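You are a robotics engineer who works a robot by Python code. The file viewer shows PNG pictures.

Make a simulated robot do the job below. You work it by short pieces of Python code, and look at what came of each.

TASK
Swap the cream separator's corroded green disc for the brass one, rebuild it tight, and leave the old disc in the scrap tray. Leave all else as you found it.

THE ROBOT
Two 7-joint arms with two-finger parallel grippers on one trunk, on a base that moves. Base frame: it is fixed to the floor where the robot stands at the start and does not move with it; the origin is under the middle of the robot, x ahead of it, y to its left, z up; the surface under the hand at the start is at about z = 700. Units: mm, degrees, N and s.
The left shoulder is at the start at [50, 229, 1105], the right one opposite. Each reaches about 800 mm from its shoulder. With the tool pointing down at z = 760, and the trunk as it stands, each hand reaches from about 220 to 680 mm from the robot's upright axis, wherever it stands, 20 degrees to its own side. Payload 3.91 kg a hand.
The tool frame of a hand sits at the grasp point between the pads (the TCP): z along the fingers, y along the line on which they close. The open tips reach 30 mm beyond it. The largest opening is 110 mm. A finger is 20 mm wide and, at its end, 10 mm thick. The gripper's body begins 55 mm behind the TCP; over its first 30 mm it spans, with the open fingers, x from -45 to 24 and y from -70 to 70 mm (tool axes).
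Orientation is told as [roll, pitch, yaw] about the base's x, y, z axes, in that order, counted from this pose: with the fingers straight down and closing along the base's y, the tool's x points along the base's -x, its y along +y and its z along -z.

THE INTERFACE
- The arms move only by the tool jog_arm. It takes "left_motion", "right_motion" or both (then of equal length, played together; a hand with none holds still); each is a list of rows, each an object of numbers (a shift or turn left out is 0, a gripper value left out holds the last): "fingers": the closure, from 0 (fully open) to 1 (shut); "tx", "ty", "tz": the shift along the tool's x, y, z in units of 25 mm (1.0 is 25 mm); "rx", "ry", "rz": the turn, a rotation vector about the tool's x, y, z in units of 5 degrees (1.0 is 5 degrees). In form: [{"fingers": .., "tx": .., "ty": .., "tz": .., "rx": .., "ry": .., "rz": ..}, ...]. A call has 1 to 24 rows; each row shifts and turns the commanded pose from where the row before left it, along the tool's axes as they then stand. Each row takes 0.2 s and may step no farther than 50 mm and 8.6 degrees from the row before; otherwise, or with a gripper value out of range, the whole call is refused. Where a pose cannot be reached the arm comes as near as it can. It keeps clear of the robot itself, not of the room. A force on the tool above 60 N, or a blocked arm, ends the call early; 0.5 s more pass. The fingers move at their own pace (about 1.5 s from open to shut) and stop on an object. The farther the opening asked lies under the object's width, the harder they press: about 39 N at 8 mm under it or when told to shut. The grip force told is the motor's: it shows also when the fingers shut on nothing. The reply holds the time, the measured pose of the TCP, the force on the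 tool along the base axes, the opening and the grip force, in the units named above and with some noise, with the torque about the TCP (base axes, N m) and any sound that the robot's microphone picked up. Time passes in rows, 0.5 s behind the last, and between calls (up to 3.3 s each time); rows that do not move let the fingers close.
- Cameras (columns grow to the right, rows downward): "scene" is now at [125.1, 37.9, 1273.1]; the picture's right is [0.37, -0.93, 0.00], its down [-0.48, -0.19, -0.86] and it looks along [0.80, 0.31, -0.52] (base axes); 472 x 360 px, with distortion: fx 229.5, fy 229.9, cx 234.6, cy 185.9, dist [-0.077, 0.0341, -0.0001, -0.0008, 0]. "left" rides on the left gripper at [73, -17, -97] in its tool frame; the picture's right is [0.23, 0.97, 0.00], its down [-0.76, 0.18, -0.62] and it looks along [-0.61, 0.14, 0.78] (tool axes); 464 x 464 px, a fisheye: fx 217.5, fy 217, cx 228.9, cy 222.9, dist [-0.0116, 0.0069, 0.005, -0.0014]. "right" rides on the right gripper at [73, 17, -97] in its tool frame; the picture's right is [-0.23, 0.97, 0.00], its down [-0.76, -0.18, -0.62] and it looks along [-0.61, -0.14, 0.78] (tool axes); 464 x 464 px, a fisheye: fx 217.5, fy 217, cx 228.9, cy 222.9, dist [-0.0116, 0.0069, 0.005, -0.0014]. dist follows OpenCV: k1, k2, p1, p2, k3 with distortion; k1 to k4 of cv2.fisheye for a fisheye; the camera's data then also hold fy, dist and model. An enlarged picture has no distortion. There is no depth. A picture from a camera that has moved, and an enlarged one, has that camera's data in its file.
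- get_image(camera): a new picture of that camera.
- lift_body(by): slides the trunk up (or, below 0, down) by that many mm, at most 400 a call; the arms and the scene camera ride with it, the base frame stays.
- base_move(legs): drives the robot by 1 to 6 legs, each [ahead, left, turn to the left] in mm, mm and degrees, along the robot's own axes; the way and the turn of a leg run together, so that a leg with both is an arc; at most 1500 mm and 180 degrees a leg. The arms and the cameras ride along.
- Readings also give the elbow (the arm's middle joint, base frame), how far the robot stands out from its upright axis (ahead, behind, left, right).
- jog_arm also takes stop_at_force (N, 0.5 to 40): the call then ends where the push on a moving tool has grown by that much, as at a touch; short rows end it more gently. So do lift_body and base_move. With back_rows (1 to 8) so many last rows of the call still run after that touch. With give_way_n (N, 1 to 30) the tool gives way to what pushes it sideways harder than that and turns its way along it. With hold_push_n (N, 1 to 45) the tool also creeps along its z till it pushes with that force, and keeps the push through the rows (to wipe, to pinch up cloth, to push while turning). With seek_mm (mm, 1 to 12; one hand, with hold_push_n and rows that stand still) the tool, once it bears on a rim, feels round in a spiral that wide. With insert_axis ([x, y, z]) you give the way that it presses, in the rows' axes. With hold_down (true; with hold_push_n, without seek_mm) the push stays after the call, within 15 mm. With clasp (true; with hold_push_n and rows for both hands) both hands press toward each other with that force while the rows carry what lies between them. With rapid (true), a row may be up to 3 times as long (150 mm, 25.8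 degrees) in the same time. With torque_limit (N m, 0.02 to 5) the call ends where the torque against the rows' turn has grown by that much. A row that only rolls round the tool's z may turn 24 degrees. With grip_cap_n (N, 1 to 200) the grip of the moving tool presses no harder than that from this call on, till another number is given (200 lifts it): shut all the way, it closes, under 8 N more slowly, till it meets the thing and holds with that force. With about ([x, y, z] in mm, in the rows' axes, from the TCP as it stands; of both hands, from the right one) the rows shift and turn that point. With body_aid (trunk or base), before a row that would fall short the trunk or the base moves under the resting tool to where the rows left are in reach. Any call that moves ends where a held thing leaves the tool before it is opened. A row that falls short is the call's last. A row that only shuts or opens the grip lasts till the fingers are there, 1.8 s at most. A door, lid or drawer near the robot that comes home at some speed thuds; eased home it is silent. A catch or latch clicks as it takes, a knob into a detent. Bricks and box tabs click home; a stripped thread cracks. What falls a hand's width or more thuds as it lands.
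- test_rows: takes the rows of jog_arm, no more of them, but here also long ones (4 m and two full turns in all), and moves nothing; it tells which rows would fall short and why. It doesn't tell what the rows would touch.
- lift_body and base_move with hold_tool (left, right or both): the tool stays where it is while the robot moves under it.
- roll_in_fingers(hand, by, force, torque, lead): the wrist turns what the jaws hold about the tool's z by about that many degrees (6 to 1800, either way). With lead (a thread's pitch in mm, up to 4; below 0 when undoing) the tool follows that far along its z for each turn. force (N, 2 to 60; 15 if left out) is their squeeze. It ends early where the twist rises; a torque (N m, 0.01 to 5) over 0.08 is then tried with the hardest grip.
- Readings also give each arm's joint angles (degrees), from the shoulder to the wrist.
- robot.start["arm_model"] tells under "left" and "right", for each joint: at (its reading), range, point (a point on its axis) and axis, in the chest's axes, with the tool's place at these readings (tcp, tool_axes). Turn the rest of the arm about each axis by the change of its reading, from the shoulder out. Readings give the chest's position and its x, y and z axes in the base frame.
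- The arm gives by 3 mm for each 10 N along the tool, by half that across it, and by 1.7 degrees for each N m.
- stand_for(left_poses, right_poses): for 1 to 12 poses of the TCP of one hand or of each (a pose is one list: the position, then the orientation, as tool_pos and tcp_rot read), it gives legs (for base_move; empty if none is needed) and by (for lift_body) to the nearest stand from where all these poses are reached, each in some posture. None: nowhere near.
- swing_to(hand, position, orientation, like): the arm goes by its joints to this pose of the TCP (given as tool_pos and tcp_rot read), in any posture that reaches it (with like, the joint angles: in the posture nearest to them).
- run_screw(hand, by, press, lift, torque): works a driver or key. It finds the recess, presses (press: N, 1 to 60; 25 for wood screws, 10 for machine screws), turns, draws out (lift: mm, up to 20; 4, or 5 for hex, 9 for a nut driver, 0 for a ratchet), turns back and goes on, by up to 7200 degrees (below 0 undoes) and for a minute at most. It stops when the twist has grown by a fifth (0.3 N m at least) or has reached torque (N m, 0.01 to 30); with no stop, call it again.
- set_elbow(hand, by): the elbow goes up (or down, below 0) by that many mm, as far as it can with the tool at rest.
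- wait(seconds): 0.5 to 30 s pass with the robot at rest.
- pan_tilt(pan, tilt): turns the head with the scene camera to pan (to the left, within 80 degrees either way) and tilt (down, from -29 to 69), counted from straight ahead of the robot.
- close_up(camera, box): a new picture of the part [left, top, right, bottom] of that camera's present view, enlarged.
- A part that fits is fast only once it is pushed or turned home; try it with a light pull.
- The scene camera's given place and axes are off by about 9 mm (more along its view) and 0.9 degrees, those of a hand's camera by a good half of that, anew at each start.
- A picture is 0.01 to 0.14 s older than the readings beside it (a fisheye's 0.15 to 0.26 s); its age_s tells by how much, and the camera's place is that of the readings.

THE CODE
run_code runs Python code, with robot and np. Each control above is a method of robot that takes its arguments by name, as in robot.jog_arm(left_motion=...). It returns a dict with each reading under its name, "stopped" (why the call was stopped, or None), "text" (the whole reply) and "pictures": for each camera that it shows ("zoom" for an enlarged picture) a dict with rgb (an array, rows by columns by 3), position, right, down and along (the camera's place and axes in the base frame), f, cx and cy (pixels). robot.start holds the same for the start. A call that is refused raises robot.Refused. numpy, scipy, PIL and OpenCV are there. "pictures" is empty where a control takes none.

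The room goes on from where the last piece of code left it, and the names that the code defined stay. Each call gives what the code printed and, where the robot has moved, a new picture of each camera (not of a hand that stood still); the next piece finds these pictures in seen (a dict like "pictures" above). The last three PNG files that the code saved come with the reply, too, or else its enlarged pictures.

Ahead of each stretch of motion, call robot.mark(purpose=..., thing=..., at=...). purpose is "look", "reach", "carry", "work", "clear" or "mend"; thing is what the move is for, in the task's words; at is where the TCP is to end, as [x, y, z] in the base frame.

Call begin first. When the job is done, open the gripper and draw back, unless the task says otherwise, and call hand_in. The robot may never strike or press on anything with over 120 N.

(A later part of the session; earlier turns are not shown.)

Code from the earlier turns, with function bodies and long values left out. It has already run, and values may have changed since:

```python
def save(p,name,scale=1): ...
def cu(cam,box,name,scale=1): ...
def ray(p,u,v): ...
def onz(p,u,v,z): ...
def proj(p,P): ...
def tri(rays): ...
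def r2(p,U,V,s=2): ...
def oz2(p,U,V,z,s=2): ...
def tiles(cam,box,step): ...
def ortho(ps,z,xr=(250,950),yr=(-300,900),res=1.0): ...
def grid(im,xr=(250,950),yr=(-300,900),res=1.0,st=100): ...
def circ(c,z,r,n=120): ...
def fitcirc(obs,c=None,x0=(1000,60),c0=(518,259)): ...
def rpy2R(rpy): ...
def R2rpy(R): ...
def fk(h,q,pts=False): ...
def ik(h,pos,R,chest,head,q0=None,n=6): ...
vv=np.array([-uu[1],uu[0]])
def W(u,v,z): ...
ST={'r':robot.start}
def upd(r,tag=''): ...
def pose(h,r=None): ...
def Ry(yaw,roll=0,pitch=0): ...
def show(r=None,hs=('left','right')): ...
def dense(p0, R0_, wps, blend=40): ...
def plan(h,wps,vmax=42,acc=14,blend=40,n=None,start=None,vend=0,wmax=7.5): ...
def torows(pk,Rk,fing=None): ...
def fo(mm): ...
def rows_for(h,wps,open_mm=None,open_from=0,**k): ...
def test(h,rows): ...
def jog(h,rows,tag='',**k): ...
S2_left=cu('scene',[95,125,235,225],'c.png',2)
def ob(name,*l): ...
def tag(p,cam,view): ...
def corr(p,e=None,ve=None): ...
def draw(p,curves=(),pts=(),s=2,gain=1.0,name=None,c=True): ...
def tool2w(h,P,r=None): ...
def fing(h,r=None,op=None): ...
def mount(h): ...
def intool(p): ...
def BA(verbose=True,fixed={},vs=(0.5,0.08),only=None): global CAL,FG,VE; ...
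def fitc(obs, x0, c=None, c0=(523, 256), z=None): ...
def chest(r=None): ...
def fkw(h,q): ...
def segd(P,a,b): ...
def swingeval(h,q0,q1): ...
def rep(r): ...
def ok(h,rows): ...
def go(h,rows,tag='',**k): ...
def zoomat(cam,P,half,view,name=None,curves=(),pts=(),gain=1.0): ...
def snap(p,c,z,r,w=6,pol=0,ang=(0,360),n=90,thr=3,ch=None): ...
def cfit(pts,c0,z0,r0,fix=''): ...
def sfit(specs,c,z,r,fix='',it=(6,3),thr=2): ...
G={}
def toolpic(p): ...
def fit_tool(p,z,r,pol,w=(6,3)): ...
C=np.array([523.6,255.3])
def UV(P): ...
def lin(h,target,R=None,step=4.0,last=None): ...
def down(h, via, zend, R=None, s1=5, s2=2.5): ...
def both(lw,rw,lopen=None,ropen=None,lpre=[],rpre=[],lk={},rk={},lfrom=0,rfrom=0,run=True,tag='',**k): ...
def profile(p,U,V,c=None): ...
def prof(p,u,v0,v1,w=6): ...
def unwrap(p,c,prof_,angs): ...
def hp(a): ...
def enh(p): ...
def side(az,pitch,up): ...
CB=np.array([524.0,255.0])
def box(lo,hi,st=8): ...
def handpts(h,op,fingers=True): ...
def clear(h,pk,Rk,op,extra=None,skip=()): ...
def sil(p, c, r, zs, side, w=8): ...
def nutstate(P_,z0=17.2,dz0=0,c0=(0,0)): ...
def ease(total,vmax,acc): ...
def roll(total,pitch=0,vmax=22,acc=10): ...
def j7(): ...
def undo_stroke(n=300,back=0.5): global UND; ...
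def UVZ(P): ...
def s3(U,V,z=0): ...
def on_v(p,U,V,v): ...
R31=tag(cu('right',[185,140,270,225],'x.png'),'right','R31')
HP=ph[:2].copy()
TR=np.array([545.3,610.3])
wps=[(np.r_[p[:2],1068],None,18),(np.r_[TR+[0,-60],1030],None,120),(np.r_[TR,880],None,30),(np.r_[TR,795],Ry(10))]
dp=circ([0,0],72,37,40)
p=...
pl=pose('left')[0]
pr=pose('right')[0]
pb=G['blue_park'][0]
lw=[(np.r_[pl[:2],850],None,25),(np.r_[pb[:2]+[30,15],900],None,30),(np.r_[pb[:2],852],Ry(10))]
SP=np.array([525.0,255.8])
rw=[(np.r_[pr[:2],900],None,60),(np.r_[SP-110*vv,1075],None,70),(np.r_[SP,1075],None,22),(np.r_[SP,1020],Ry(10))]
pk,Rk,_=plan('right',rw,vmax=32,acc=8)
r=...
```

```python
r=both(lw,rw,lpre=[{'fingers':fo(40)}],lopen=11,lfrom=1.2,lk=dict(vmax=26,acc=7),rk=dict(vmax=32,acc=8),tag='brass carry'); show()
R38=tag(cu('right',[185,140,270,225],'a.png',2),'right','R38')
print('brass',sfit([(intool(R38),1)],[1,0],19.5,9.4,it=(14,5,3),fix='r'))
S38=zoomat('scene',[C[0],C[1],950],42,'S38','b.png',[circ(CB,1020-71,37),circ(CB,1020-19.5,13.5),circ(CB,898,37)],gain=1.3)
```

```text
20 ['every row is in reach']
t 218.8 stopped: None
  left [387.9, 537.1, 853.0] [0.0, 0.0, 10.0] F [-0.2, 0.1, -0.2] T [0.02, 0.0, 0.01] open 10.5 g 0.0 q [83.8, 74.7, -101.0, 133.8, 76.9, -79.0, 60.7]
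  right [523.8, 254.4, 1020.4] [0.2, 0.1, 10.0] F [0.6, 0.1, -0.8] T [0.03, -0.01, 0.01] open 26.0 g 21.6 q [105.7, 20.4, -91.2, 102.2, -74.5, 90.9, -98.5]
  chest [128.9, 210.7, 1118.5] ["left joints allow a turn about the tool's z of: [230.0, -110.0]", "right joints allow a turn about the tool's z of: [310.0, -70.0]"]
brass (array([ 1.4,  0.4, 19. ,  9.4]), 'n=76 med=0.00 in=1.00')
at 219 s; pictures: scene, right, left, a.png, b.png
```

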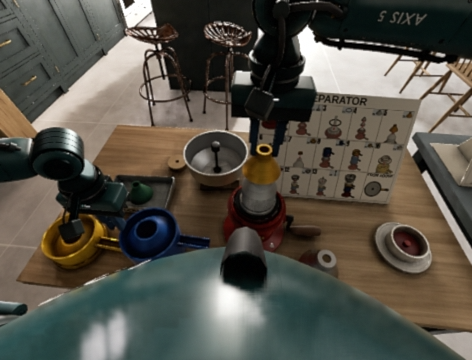

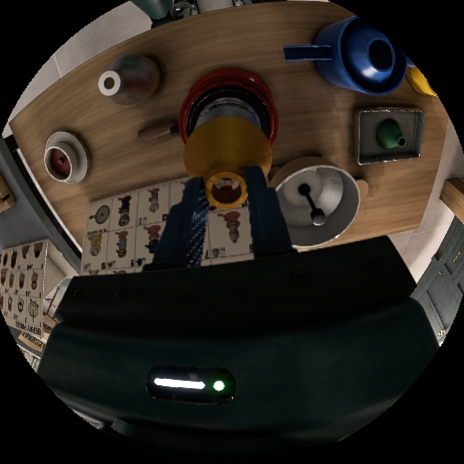

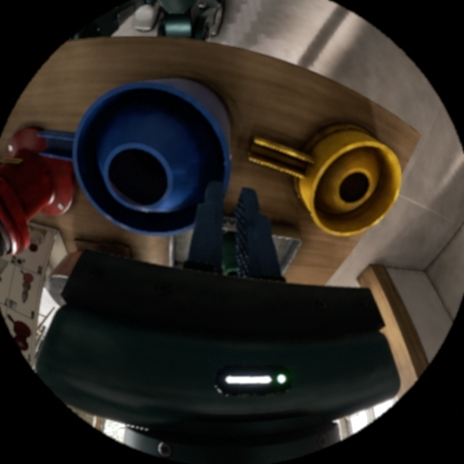

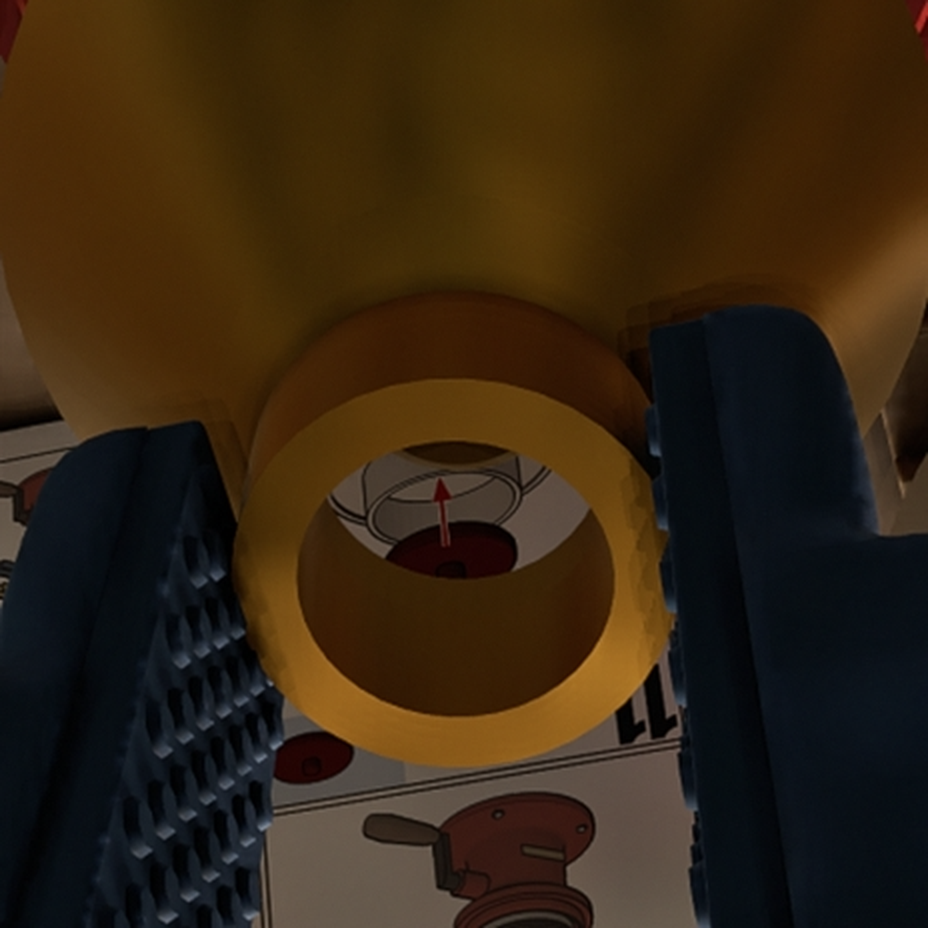

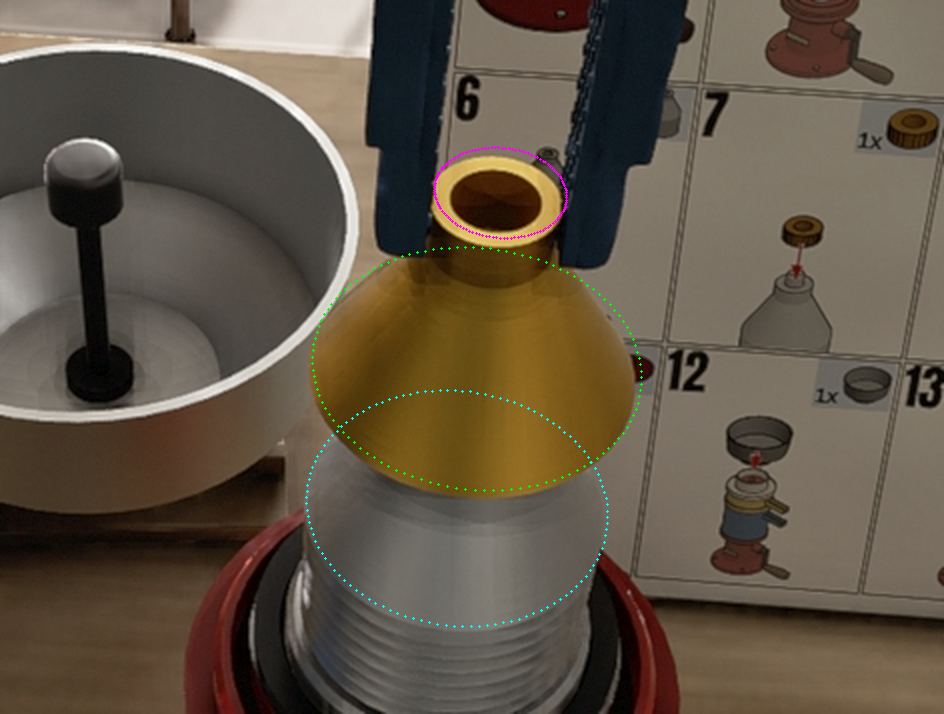

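```python
q=corr(intool(R38))
for dx in(-1,0,1,2):
    print(dx,(proj(q,[[1.3+dx-7.3,0.4,46.2],[1.3+dx-8.8,0.4,47.7]])+.5)*2-.5)
save((255*(R38['rgb'][205:255,180:280]/255.)**0.6).astype(np.uint8),'a.png',8)
```

```text
-1 [[489.1 486.4]
 [493.7 494.5]]
0 [[486.1 474.1]
 [490.7 482.4]]
1 [[483.1 461.7]
 [487.8 470.1]]
2 [[480.  449.1]
 [484.8 457.8]]
at 219 s; pictures: a.png
```

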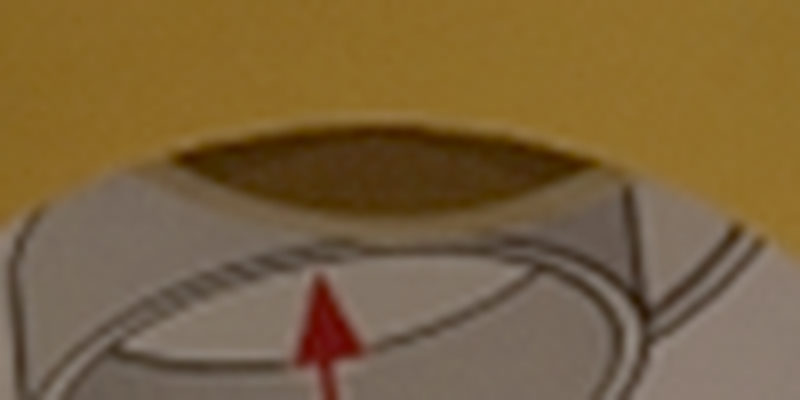

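```python
p,R=pose('right')
r=go('right',down('right',[p[0]-0.2,p[1],1010],968,s1=5,s2=3),'brass on',stop_at_force=4); show(hs=['right'])
R39=tag(cu('right',[185,140,270,225],'a.png',2),'right','R39')
S39=zoomat('scene',[C[0],C[1],930],28,'S39','b.png',gain=1.3)
```

```text
t 222.6 stopped: stopped in row 16 (right hand): the force on the tool changed by as much as was asked; the commanded pose now lies on the row's line, as far along as the tool got
  right [523.5, 255.2, 974.8] [0.2, 0.1, 10.0] F [0.0, 0.5, 1.6] T [-0.03, -0.02, 0.01] open 26.0 g 21.9 q [102.3, 20.7, -95.2, 104.2, -78.9, 86.2, -97.7]
  chest [128.8, 210.7, 1118.3] ["right joints allow a turn about the tool's z of: [300.0, -70.0]", "stopped in row 16 (right hand): the force on the tool changed by as much as was asked; the commanded pose now lies on the row's line, as far along as the tool got"]
at 223 s; pictures: scene, right, a.png, b.png
```

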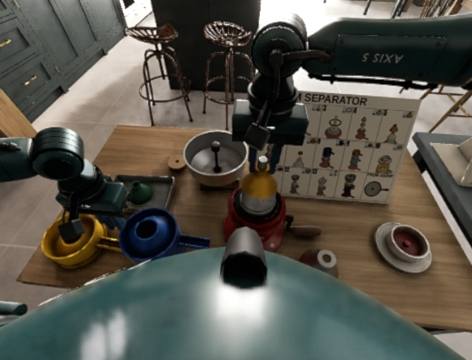

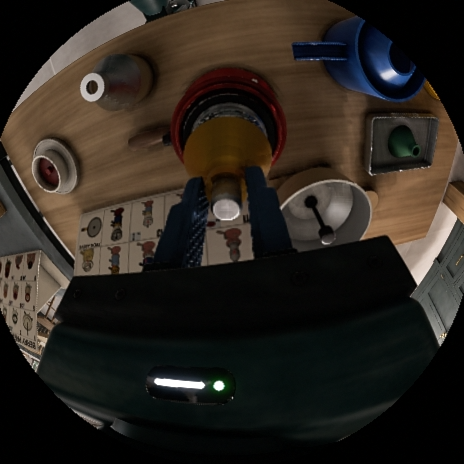

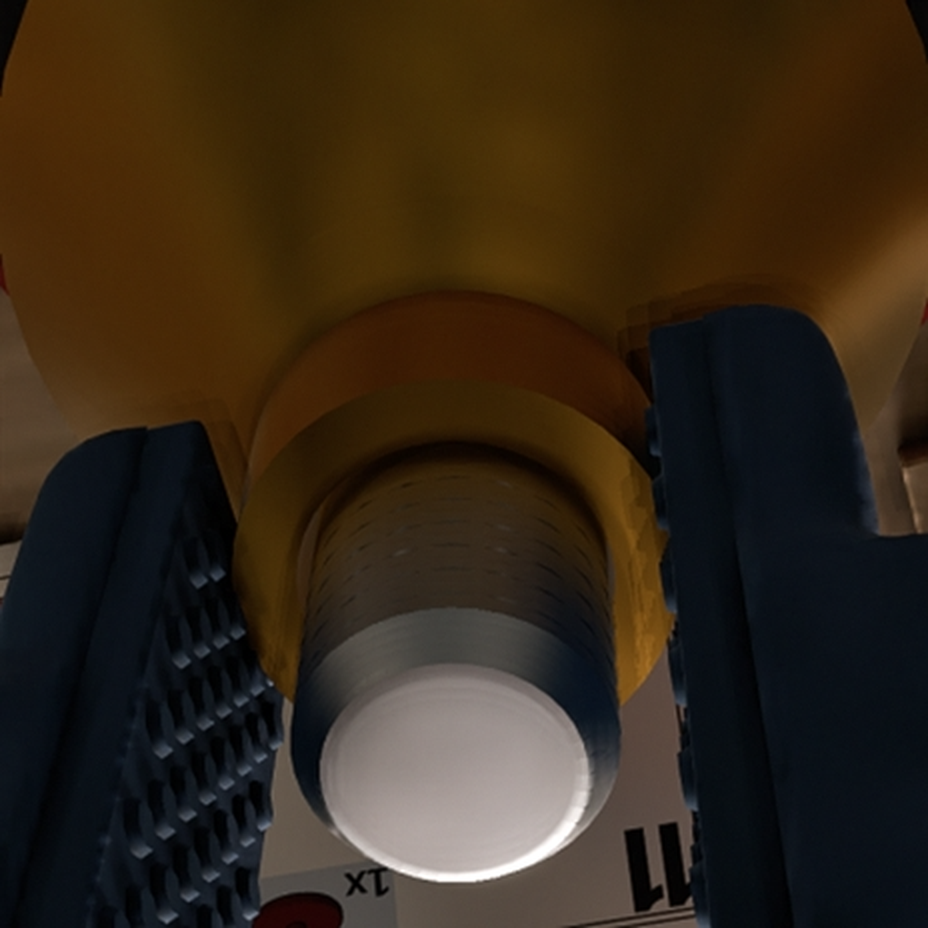

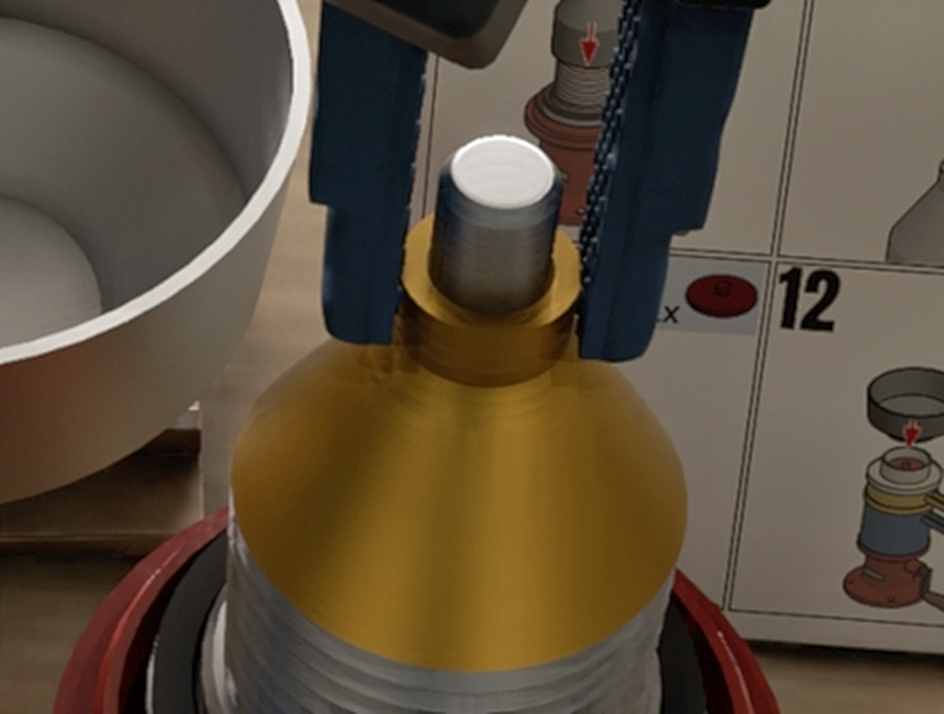

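```python
robot.mark(purpose='work',thing='brass disc',at=list(pose('right')[0]))
r=jog('right',[{'tz':1.2/25},{'tz':1.2/25},{'tz':0},{'tz':0},{'tz':0}],'brass press'); show(hs=['right'])
S40=zoomat('scene',[C[0],C[1],930],28,'S40','b.png',gain=1.3)
p,R=pose('right')
robot.mark(purpose='reach',thing='bowl hood',at=list(G['hood_park'][0]))
wps=[(np.r_[p[:2],1035],None,22),(np.r_[HP+[10,15],1000],None,70),(np.r_[HP,858],Ry(10))]
pk,Rk,_=plan('right',wps,vmax=36,acc=10); print(len(pk),clear('right',pk,Rk,52,skip=['brass']))
r=go('right',[{'tz':-2.4/25,'fingers':fo(40)},{'fingers':fo(52)}]+rows_for('right',wps,vmax=36,acc=10),'to hood2'); show(hs=['right'])
R40=tag(cu('right',[180,125,275,220],'a.png',2),'right','R40')
print(sfit([(intool(R40),0,(100,260))],[0.8,0.2],43,19,it=(14,5,3),fix='r'))
S41=zoomat('scene',[C[0],C[1],900],48,'S41','c.png',gain=1.3)
```

```text
t 223.6 stopped: None
  right [523.5, 255.3, 974.8] [0.2, 0.0, 10.0] F [-0.4, 0.2, 4.7] T [-0.08, 0.01, -0.01] open 26.0 g 22.2 q [102.2, 20.7, -95.2, 104.2, -78.9, 86.2, -97.7]
  chest [128.6, 210.6, 1118.3] ["right joints allow a turn about the tool's z of: [300.0, -70.0]"]
15 {'stack': (42, 0), 'stack2': (20, 0), 'stack3': (11, 1), 'spindle': (17, 2), 'hoodP3': (36, 14), 'hoodP4': (14, 14)}
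t 227.4 stopped: None
  right [442.8, 87.2, 858.8] [-0.2, -0.1, 10.0] F [-0.1, -0.2, 0.9] T [0.0, -0.04, 0.03] open 52.0 g 0.1 q [88.3, 53.6, -106.2, 138.4, -104.0, 79.4, -94.0]
  chest [128.0, 211.4, 1121.2] ["right joints allow a turn about the tool's z of: [270.0, -80.0]"]
(array([ 2.4,  1.3, 45.1, 19. ]), 'n=90 med=0.00 in=1.00')
at 227 s; pictures: scene, right, b.png, a.png, c.png
```

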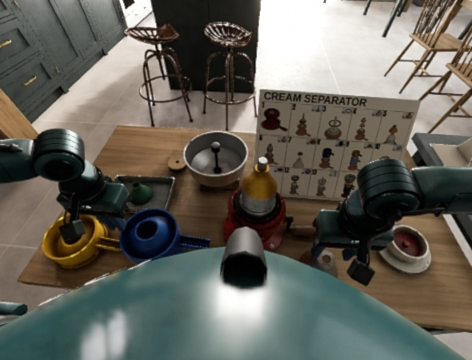

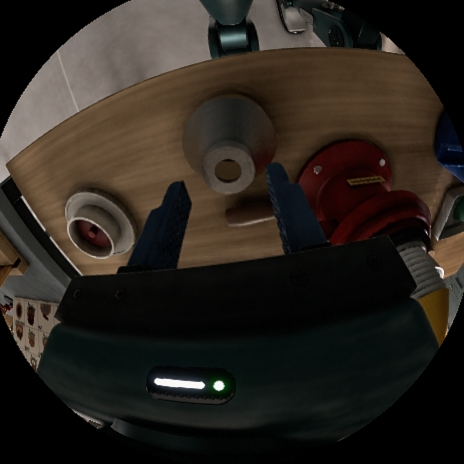

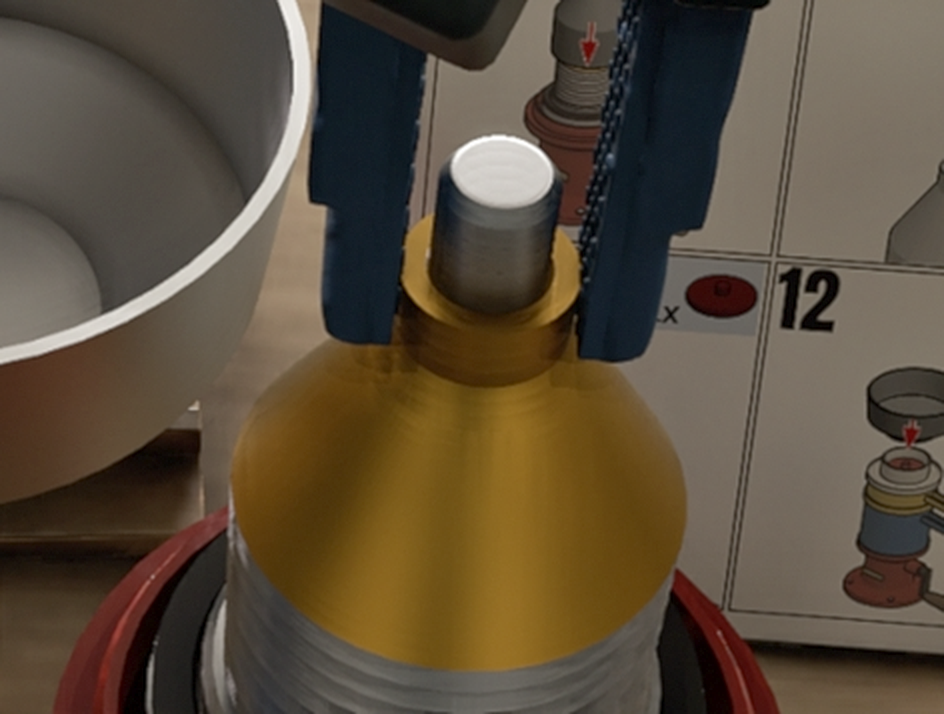

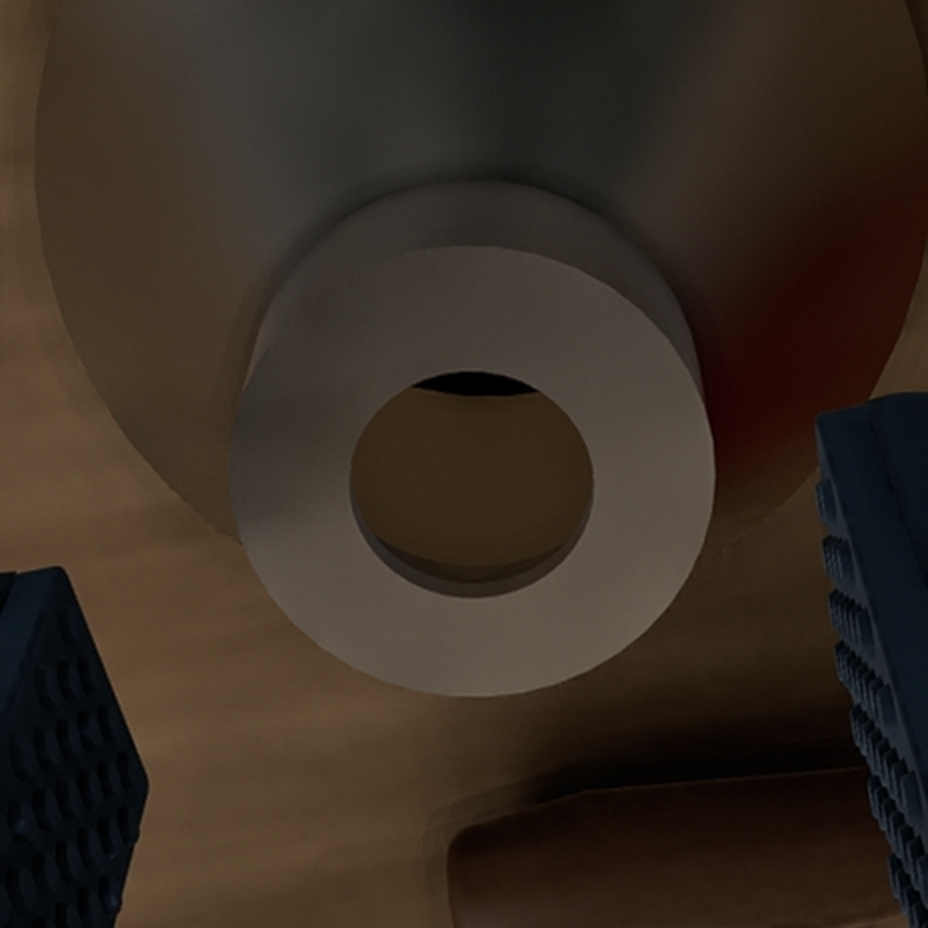

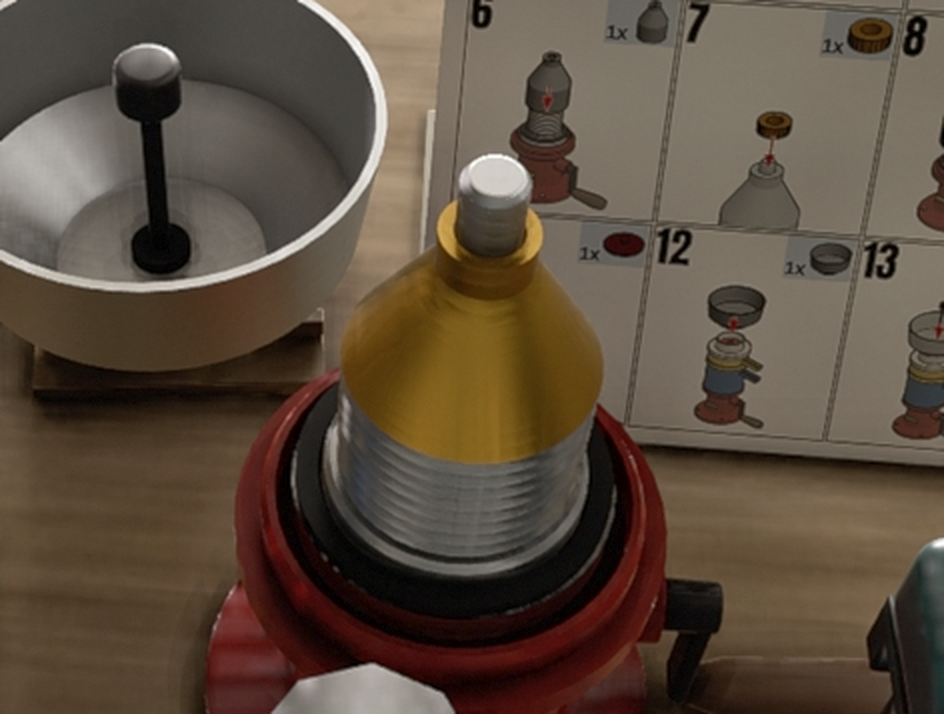

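```python
p,R=pose('right')
tgt=p+R@np.array([1.3,1.1,0]); tgt[2]=p[2]-28.5
r=go('right',rows_for('right',[(tgt,None)],vmax=14,acc=5,open_mm=48)+[{'fingers':1.0}],'hood grip2',grip_cap_n=28); show(hs=['right'])
R41=tag(cu('right',[185,140,270,225],'x.png'),'right','R41')
print(sfit([(intool(R41),0,(100,260))],[0.8,0.2],17,19,it=(14,5,3),fix='r'))
p,R=pose('right'); SP=np.array([524.3,255.4])
wps=[(np.r_[p[:2],1135],None,75),(np.r_[SP,1140],None,22),(np.r_[SP,1060],Ry(10))]
pk,Rk,_=plan('right',wps,vmax=32,acc=8); print(len(pk)); print(np.c_[[UV(q) for q in pk],pk[:,2]-134][8:])
print(ok('right',rows_for('right',wps,vmax=32,acc=8)))
```

```text
t 229.9 stopped: None
  right [439.6, 88.9, 830.9] [-0.2, 0.0, 10.0] F [-0.7, 0.1, 0.5] T [0.0, 0.02, 0.07] open 35.8 g 23.1 q [85.9, 52.3, -109.8, 136.9, -109.1, 76.6, -92.9]
  chest [127.5, 211.7, 1119.3] ["right joints allow a turn about the tool's z of: [270.0, -80.0]"]
(array([ 0.1,  0. , 16.1, 19. ]), 'n=86 med=0.02 in=1.00')
22
[[-111.6 -149.3  886.4]
 [-111.6 -149.3  917.6]
 [-110.4 -147.7  948.7]
 [-103.2 -138.1  977.2]
 [ -88.5 -118.5  996. ]
 [ -70.3  -94.3 1002.7]
 [ -51.5  -69.4 1003.7]
 [ -32.8  -44.5 1004.5]
 [ -14.   -19.6 1005.3]
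 [   0.3   -0.5  990.7]
 [   0.7   -0.   963.2]
 [   0.7   -0.   943.2]
 [   0.7   -0.   930.8]
 [   0.7   -0.   926. ]]
True
at 230 s; pictures: scene, right, x.png
```

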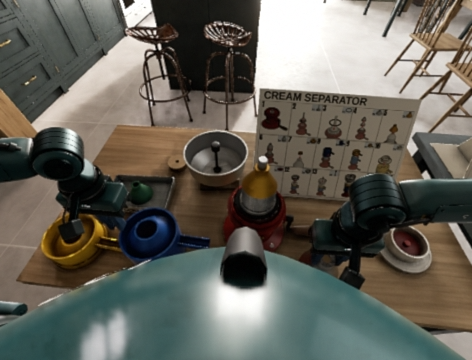

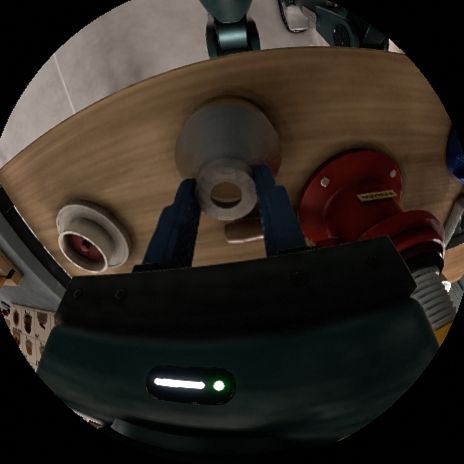

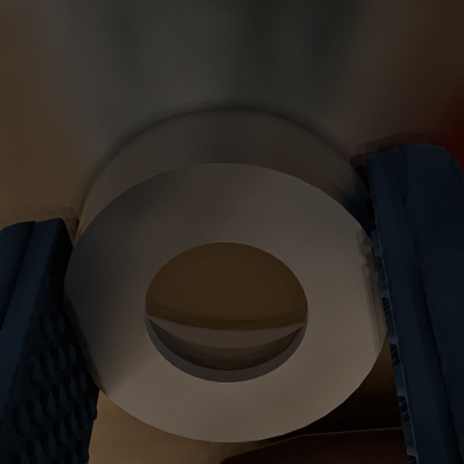

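```python
SP=np.array([523.3,255.6])
wps=[(np.r_[p[:2],1135],None,75),(np.r_[SP,1140],None,22),(np.r_[SP,1060],Ry(10))]
robot.mark(purpose='carry',thing='bowl hood',at=[523.3,255.6,975.5])
r=go('right',rows_for('right',wps,vmax=32,acc=8),'hood carry2'); show(hs=['right'])
R42=tag(cu('right',[185,140,270,225],'x.png'),'right','R42')
print(sfit([(intool(R42),0,(100,260))],[0.1,0.0],16.3,19,it=(14,5,3),fix='r'))
R42b=tag(cu('right',[165,65,295,195],'x.png'),'right','R42')
tp=pose('right')[0]
draw(R42b,[circ(CB,832,61),circ(CB,841,49.5)],name='a.png',gain=1.6);
S42=zoomat('scene',[C[0],C[1],950],60,'S42','b.png',[circ(CB,tp[2]-131.5,46),circ(CB,tp[2]-16.3,19),circ(CB,832,61)],gain=1.3)
```

```text
t 234.5 stopped: None
  right [523.8, 254.6, 1059.0] [-0.2, 0.0, 10.0] F [0.1, -0.1, -1.2] T [0.01, -0.02, 0.0] open 35.8 g 23.5 q [111.6, 19.8, -91.2, 99.7, -69.0, 92.8, -100.1]
  chest [127.7, 211.7, 1118.9] ["right joints allow a turn about the tool's z of: [310.0, -70.0]"]
(array([ 0.1,  0. , 16.1, 19. ]), 'n=84 med=0.02 in=1.00')
at 235 s; pictures: scene, right, x.png, a.png, b.png
```

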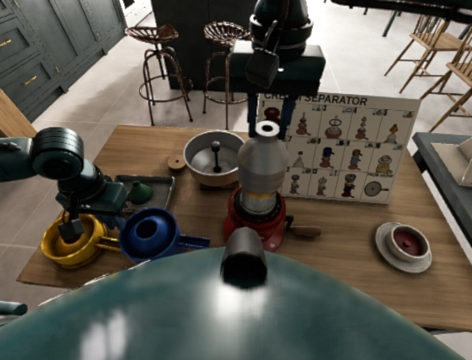

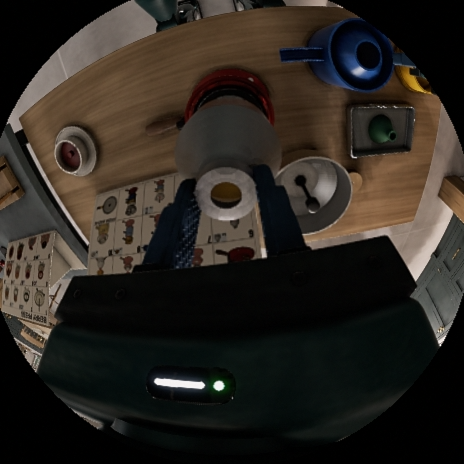

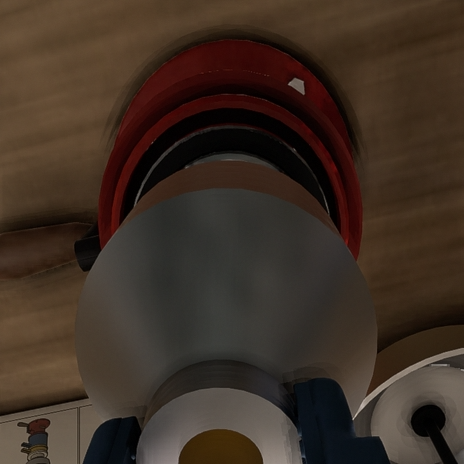

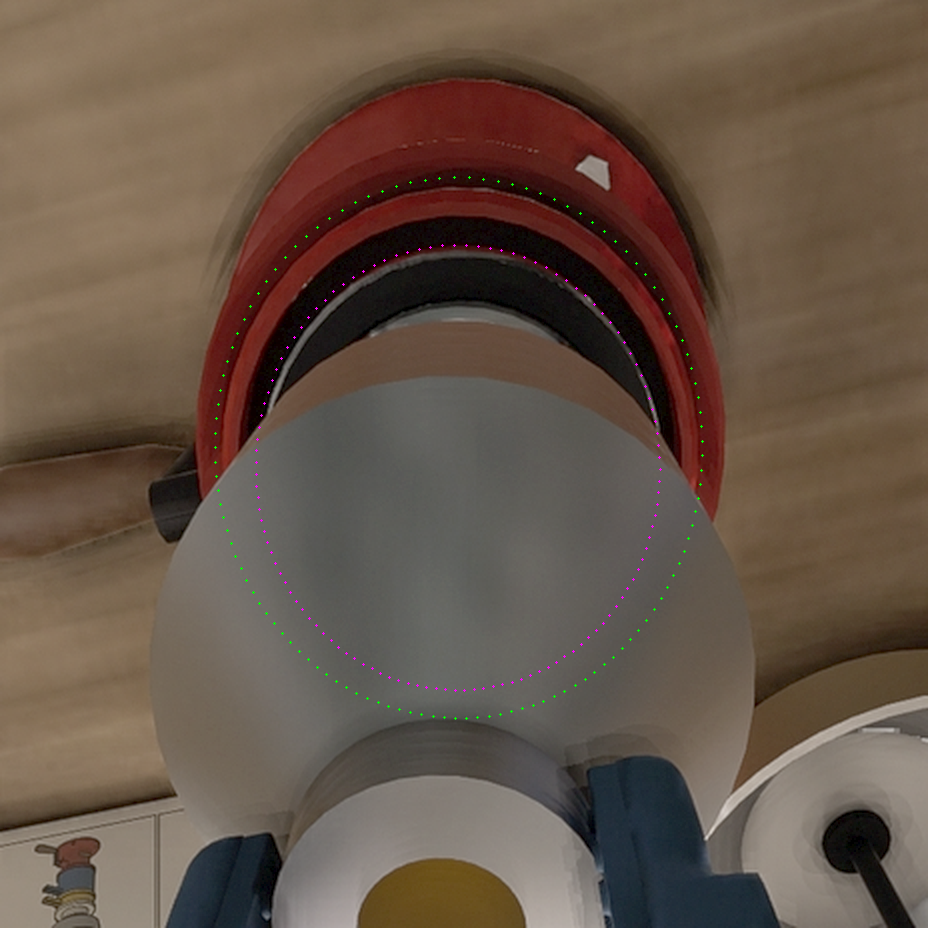

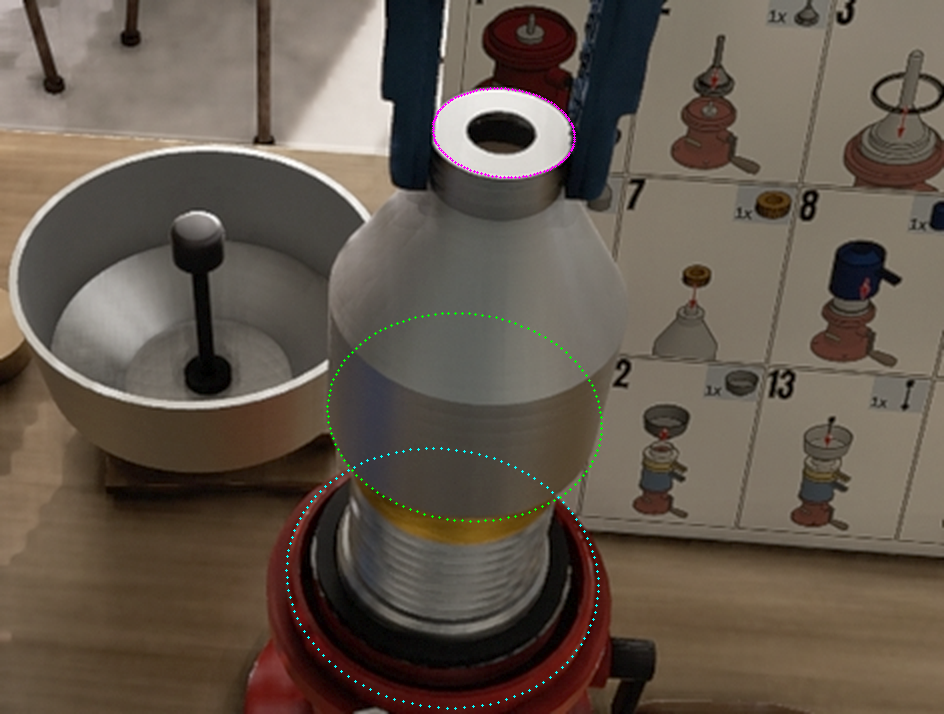

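```python
p,R=pose('right')
r=go('right',lin('right',[p[0],p[1]+0.3,996],step=5),'hood lower',stop_at_force=4); show(hs=['right'])
R43=tag(cu('right',[185,140,270,225],'x.png'),'right','R43')
h,_=sfit([(intool(R43),0,(100,260))],[0.1,0.0],16.3,19,it=(14,5,3),fix='r'); print(h)
zs=pose('right')[0][2]-974.3
print(zs,sfit([(intool(R43),-1,(110,250))],h[:2],zs,7.2,it=(14,6,3),fix='zr'))
draw(intool(R43),[circ(h[:2],zs,7.2)],name='a.png',gain=2);
```

```text
t 237.5 stopped: None
  right [523.8, 255.1, 995.4] [-0.2, 0.0, 10.0] F [0.4, -0.3, -1.2] T [0.02, 0.0, -0.01] open 35.8 g 23.8 q [105.7, 20.3, -95.2, 103.5, -75.6, 87.2, -98.1]
  chest [127.7, 211.7, 1118.9] ["right joints allow a turn about the tool's z of: [310.0, -70.0]"]
[ 0.1  0.  16.1 19. ]
21.100000000000023 (array([ 1.5,  0.5, 21.1,  7.2]), 'n=45 med=0.11 in=1.00')
at 238 s; pictures: scene, right, x.png, a.png
```

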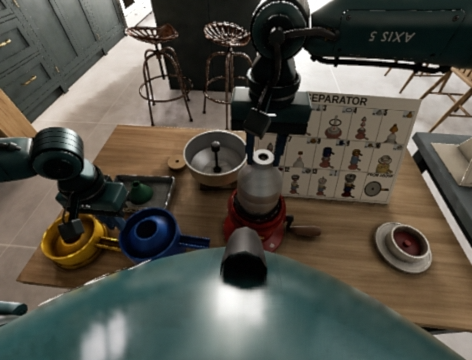

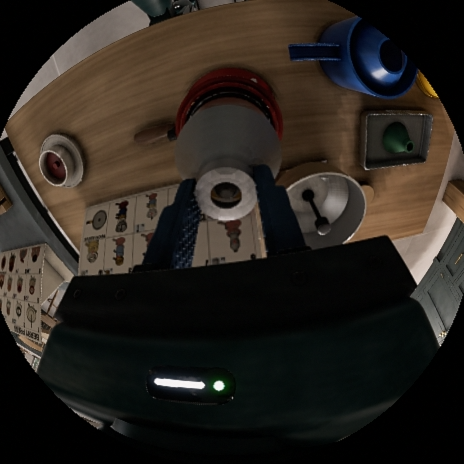

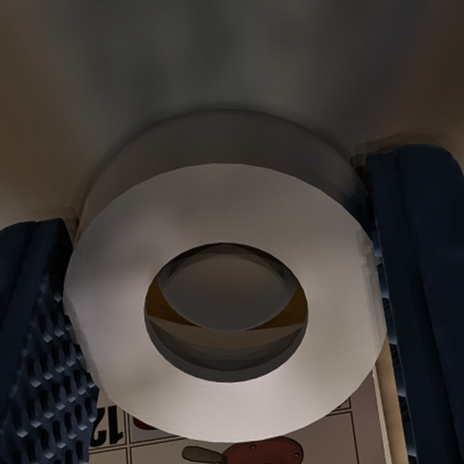

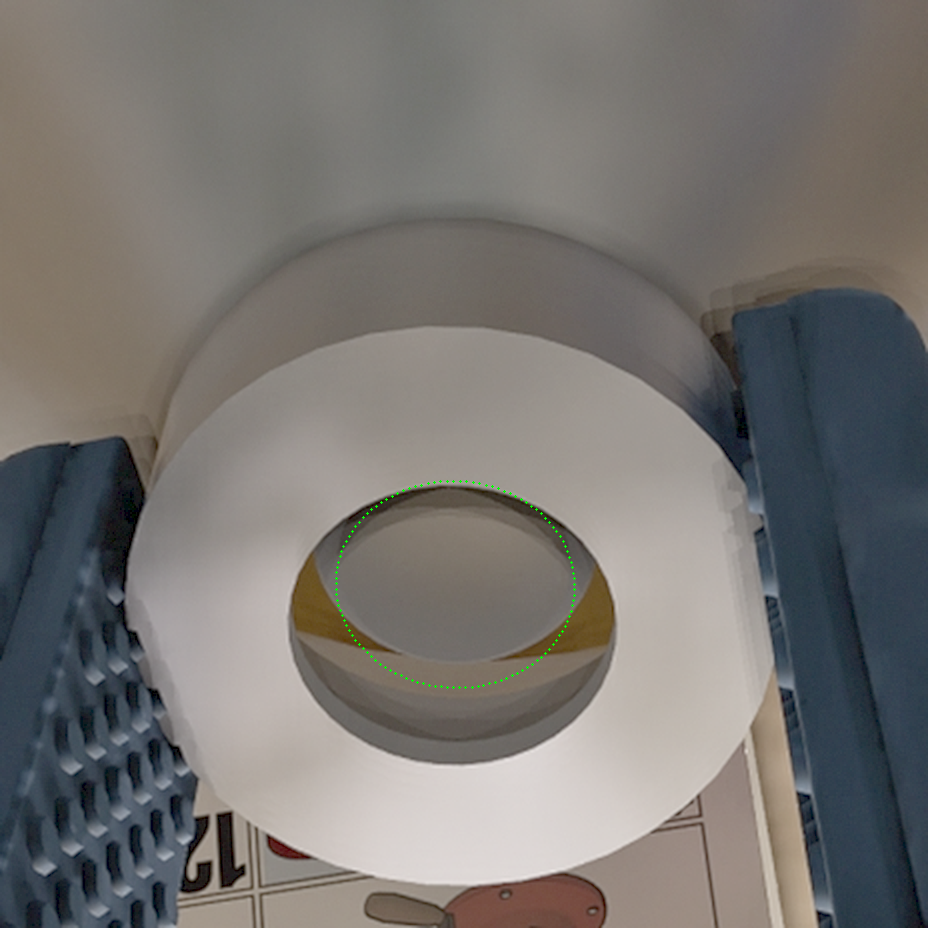

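```python
p,R=pose('right')
via=p+R@np.array([1.3,0.3,0]); via[2]=p[2]-2
r=go('right',down('right',via,970,s1=2.5,s2=2.5),'hood on',stop_at_force=9); show(hs=['right'])
R44=tag(cu('right',[185,140,270,225],'a.png',2),'right','R44')
h,_=sfit([(intool(R44),0,(100,260))],[0.1,0.0],16.3,19,it=(14,5,3),fix='r'); print(h)
for P_,hh in((R31,[1.1,0.1,17.2]),(R44,h)):
    print(sfit([(intool(P_),-1,(110,250))],hh[:2],hh[2]-14,7.2,it=(14,6,3),fix='r')[0]-np.r_[hh[:3],0])
S44=zoomat('scene',[C[0],C[1],885],52,'S44','b.png',gain=1.4)
```

```text
t 240.0 stopped: None
  right [523.6, 255.5, 975.5] [-0.2, -0.4, 10.1] F [1.8, -0.4, 7.4] T [-0.07, -0.09, -0.01] open 35.8 g 22.6 q [104.7, 20.2, -97.6, 104.7, -77.6, 84.4, -97.3]
  chest [127.5, 211.5, 1118.6] ["right joints allow a turn about the tool's z of: [300.0, -70.0]"]
[ 0.2  0.1 15.9 19. ]
[  1.1  -0.1 -15.4   7.2]
[  0.3   0.  -15.    7.2]
at 240 s; pictures: scene, right, a.png, b.png
```

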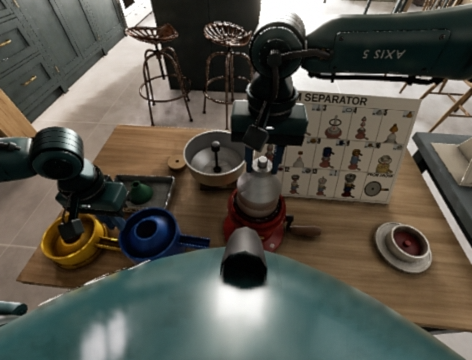

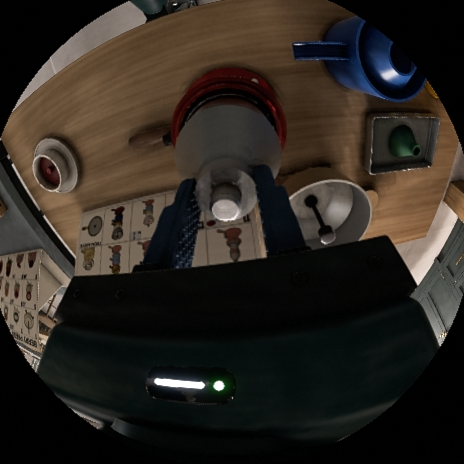

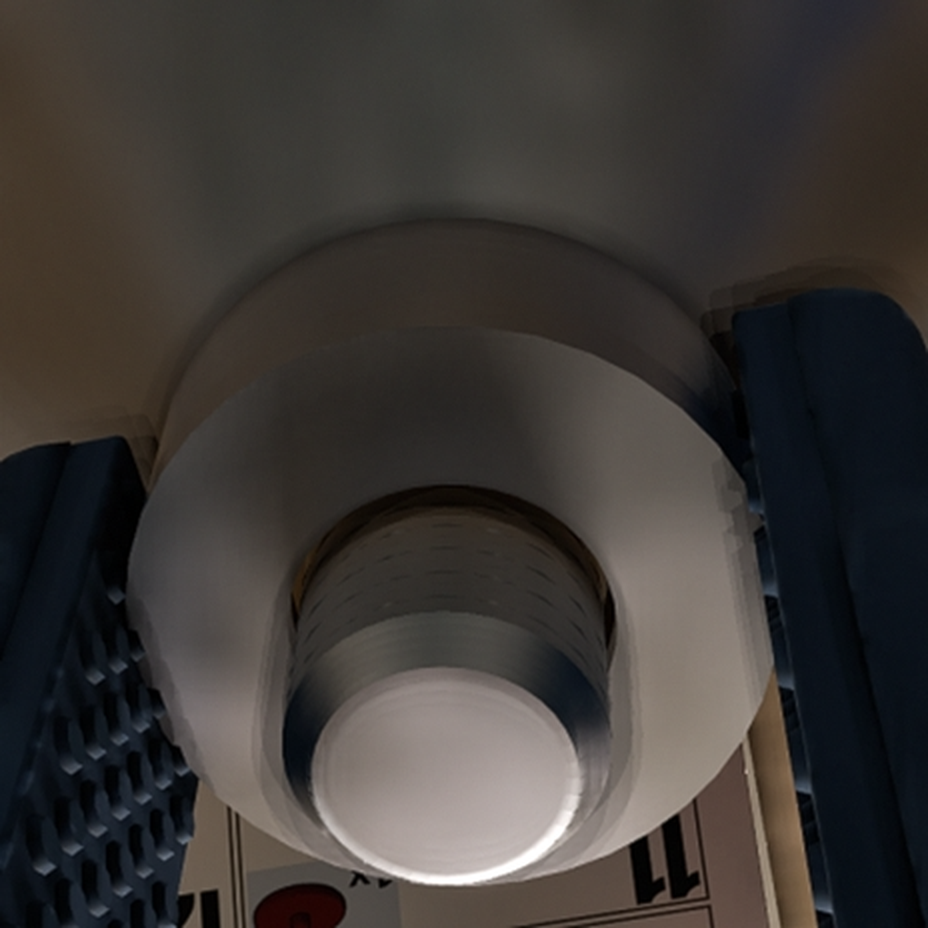

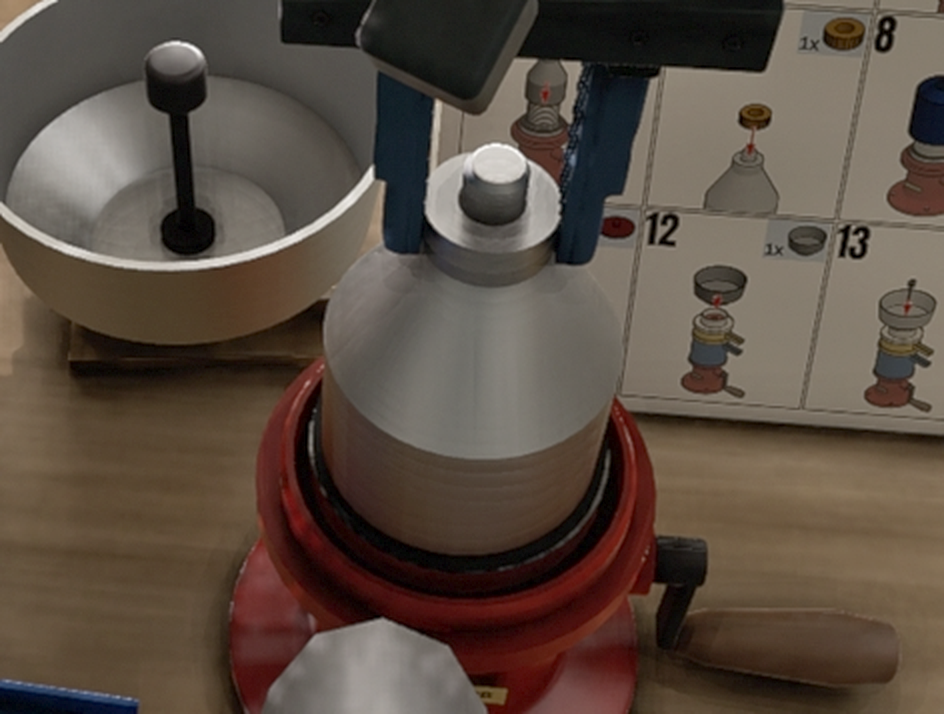

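```python
def ikb(h,pos,R,q0,n=3):
    # pos relative to chest, base axes
    return ik(h,pos,R,np.zeros(3),0,q0=q0,n=n)
ql=ST['r']['left_joint angles']; print(ql, ST['r']['trunk travel left (down, up)'])
for d in (30,):
    nd=np.array([np.cos(np.radians(d)),np.sin(np.radians(d))])
    for rad,z in ((150,190),(250,190),(330,190),(400,175),(395,133)):
        for yaw in (90+d,):
            for seed in ([20,30,-20,30,0,-40,100],[20,30,-60,30,90,-40,100],[20,30,20,30,150,40,-60],[30,30,-60,40,-100,40,-60]):
                p=np.r_[np.array([50,229])+rad*nd,z-779]
                q,e=ikb('left',p,Ry(yaw),seed,n=1); el=fk('left',q,True)[2][3]
                print(d,rad,z,yaw,q,e,'elbow',np.round(el))
```

```text
[83.9, 74.8, -100.9, 133.8, 77.1, -79.1, 60.7] [-339.0, 164.0]
30 150 190 120 [-31.  19.  -4.  99.  16. -66. 127.] 0.0 elbow [ -84.  329. -262.]
30 150 190 120 [-22.  44. -32.  99.  24. -57. 155.] 0.0 elbow [ -21.  437. -220.]
30 150 190 120 [-15. -23.  36.  96. 164.  71. -96.] 36.9 elbow [  -9.  119. -284.]
30 150 190 120 [   4.   57.  -71.   99. -153.   47.    0.] 0.0 elbow [  69.  479. -184.]
30 250 190 120 [-16.  15.   6.  87.  17. -73. 113.] 0.0 elbow [ -13.  311. -293.]
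30 250 190 120 [  0.  51. -47.  87.  42. -53. 151.] 0.0 elbow [  64.  461. -207.]
30 250 190 120 [   5.  -20.   55.   87.  164.   73. -111.] 0.0 elbow [  87.  138. -295.]
30 250 190 120 [  26.   58.  -87.   87. -132.   41.  -12.] 0.0 elbow [ 130.  481. -162.]
30 330 190 120 [ -1.  17.   8.  72.  18. -73. 107.] 0.0 elbow [  65.  322. -296.]
30 330 190 120 [ 21.  52. -65.  72.  58. -48. 143.] 0.0 elbow [ 131.  462. -189.]
30 330 190 120 [  30.  -16.   81.   72.  144.   66. -123.] 0.0 elbow [ 204.  163. -261.]
30 330 190 120 [  34.   54.  -87.   72. -114.   40.  -32.] 0.0 elbow [ 162.  468. -164.]
30 400 175 120 [ 15.  21.   2.  47.  22. -66. 103.] 0.0 elbow [ 144.  341. -274.]
30 400 175 120 [ 25.  39. -52.  47.  61. -52. 121.] 0.0 elbow [ 167.  412. -222.]
30 400 175 120 [  33.   -2.   74.   47.  142.   61. -111.] 0.0 elbow [ 224.  237. -257.]
30 400 175 120 [  36.   43.  -81.   47. -100.   43.  -55.] 0.0 elbow [ 194.  426. -193.]
30 395 133 120 [ 23.  20.   0.  26.  22. -53.  98.] 0.0 elbow [ 182.  335. -260.]
30 395 133 120 [ 27.  29. -46.  26.  60. -46. 108.] 0.0 elbow [ 189.  367. -242.]
30 395 133 120 [  38.    6.   95.   26.  121.   47. -107.] 0.0 elbow [ 237.  281. -242.]
30 395 133 120 [ 34.  32. -77.  26. -94.  40. -69.] 0.0 elbow [ 207.  377. -224.]
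at 240 s; pictures: none, as the robot has not moved
```

```python
L45=tag(cu('left',[60,70,250,250],'x.png'),'left','L45')
bo=sfit([(intool(L45),0,(-100,100))],[0,-63.7],43,65,fix='r',it=(6,3))[0]; print(bo)
robot.mark(purpose='mend',thing='blue cover, as a cup to draw the fallen nut out',at=list(G['blue_park'][0]))
pl,Rl=pose('left'); pr=pose('right')[0]
tl=pl+Rl@np.array([bo[0]-0.2,bo[1]+63.6,0]); tl[2]=pl[2]-(bo[2]-19)
rw=[(np.r_[pr[:2],1030],None,25),(W(-70,-230,1010),Ry(10))]
pk,Rk,_=plan('right',rw,vmax=36,acc=10); print(len(pk),clear('right',pk,Rk,52,skip=['brass']))
r=both([(tl,None)],rw,rpre=[{'tz':-5/25},{'fingers':fo(52)}],lk=dict(vmax=10,acc=4),rk=dict(vmax=36,acc=10),tag='blue again',grip_cap_n=200); show()
L45=tag(cu('left',[50,70,260,280],'a.png',2),'left','L45')
bo=sfit([(intool(L45),0,(-100,100))],[0,-63.7],19,65,fix='r',it=(6,3))[0]; print(bo)
S45=zoomat('scene',[C[0],C[1],955],34,'S45','b.png',gain=1.3)
```

```text
[ -0.4 -66.2  47.1  65. ]
13 {'stack': (42, 0), 'stack2': (20, 0), 'stack3': (11, 1), 'spindle': (16, 0)}
14 ['every row is in reach']
t 243.4 stopped: None
  left [389.8, 535.3, 825.0] [0.0, 0.0, 10.0] F [1.6, 0.7, 2.5] T [-0.04, -0.01, -0.03] open 10.4 g 0.1 q [80.2, 73.0, -102.7, 132.0, 72.7, -75.7, 61.7]
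  right [494.3, 15.8, 1012.3] [0.2, 0.4, 10.1] F [0.3, 0.3, 0.5] T [0.0, -0.02, -0.01] open 52.0 g 0.0 q [109.6, 68.7, -93.3, 130.6, -74.3, 96.7, -117.6]
  chest [127.5, 211.5, 1118.9] ["left joints allow a turn about the tool's z of: [230.0, -110.0]", "right joints allow a turn about the tool's z of: [290.0, -50.0]"]
[  0.1 -63.9  19.4  65. ]
at 243 s; pictures: scene, right, left, x.png, a.png, b.png
```

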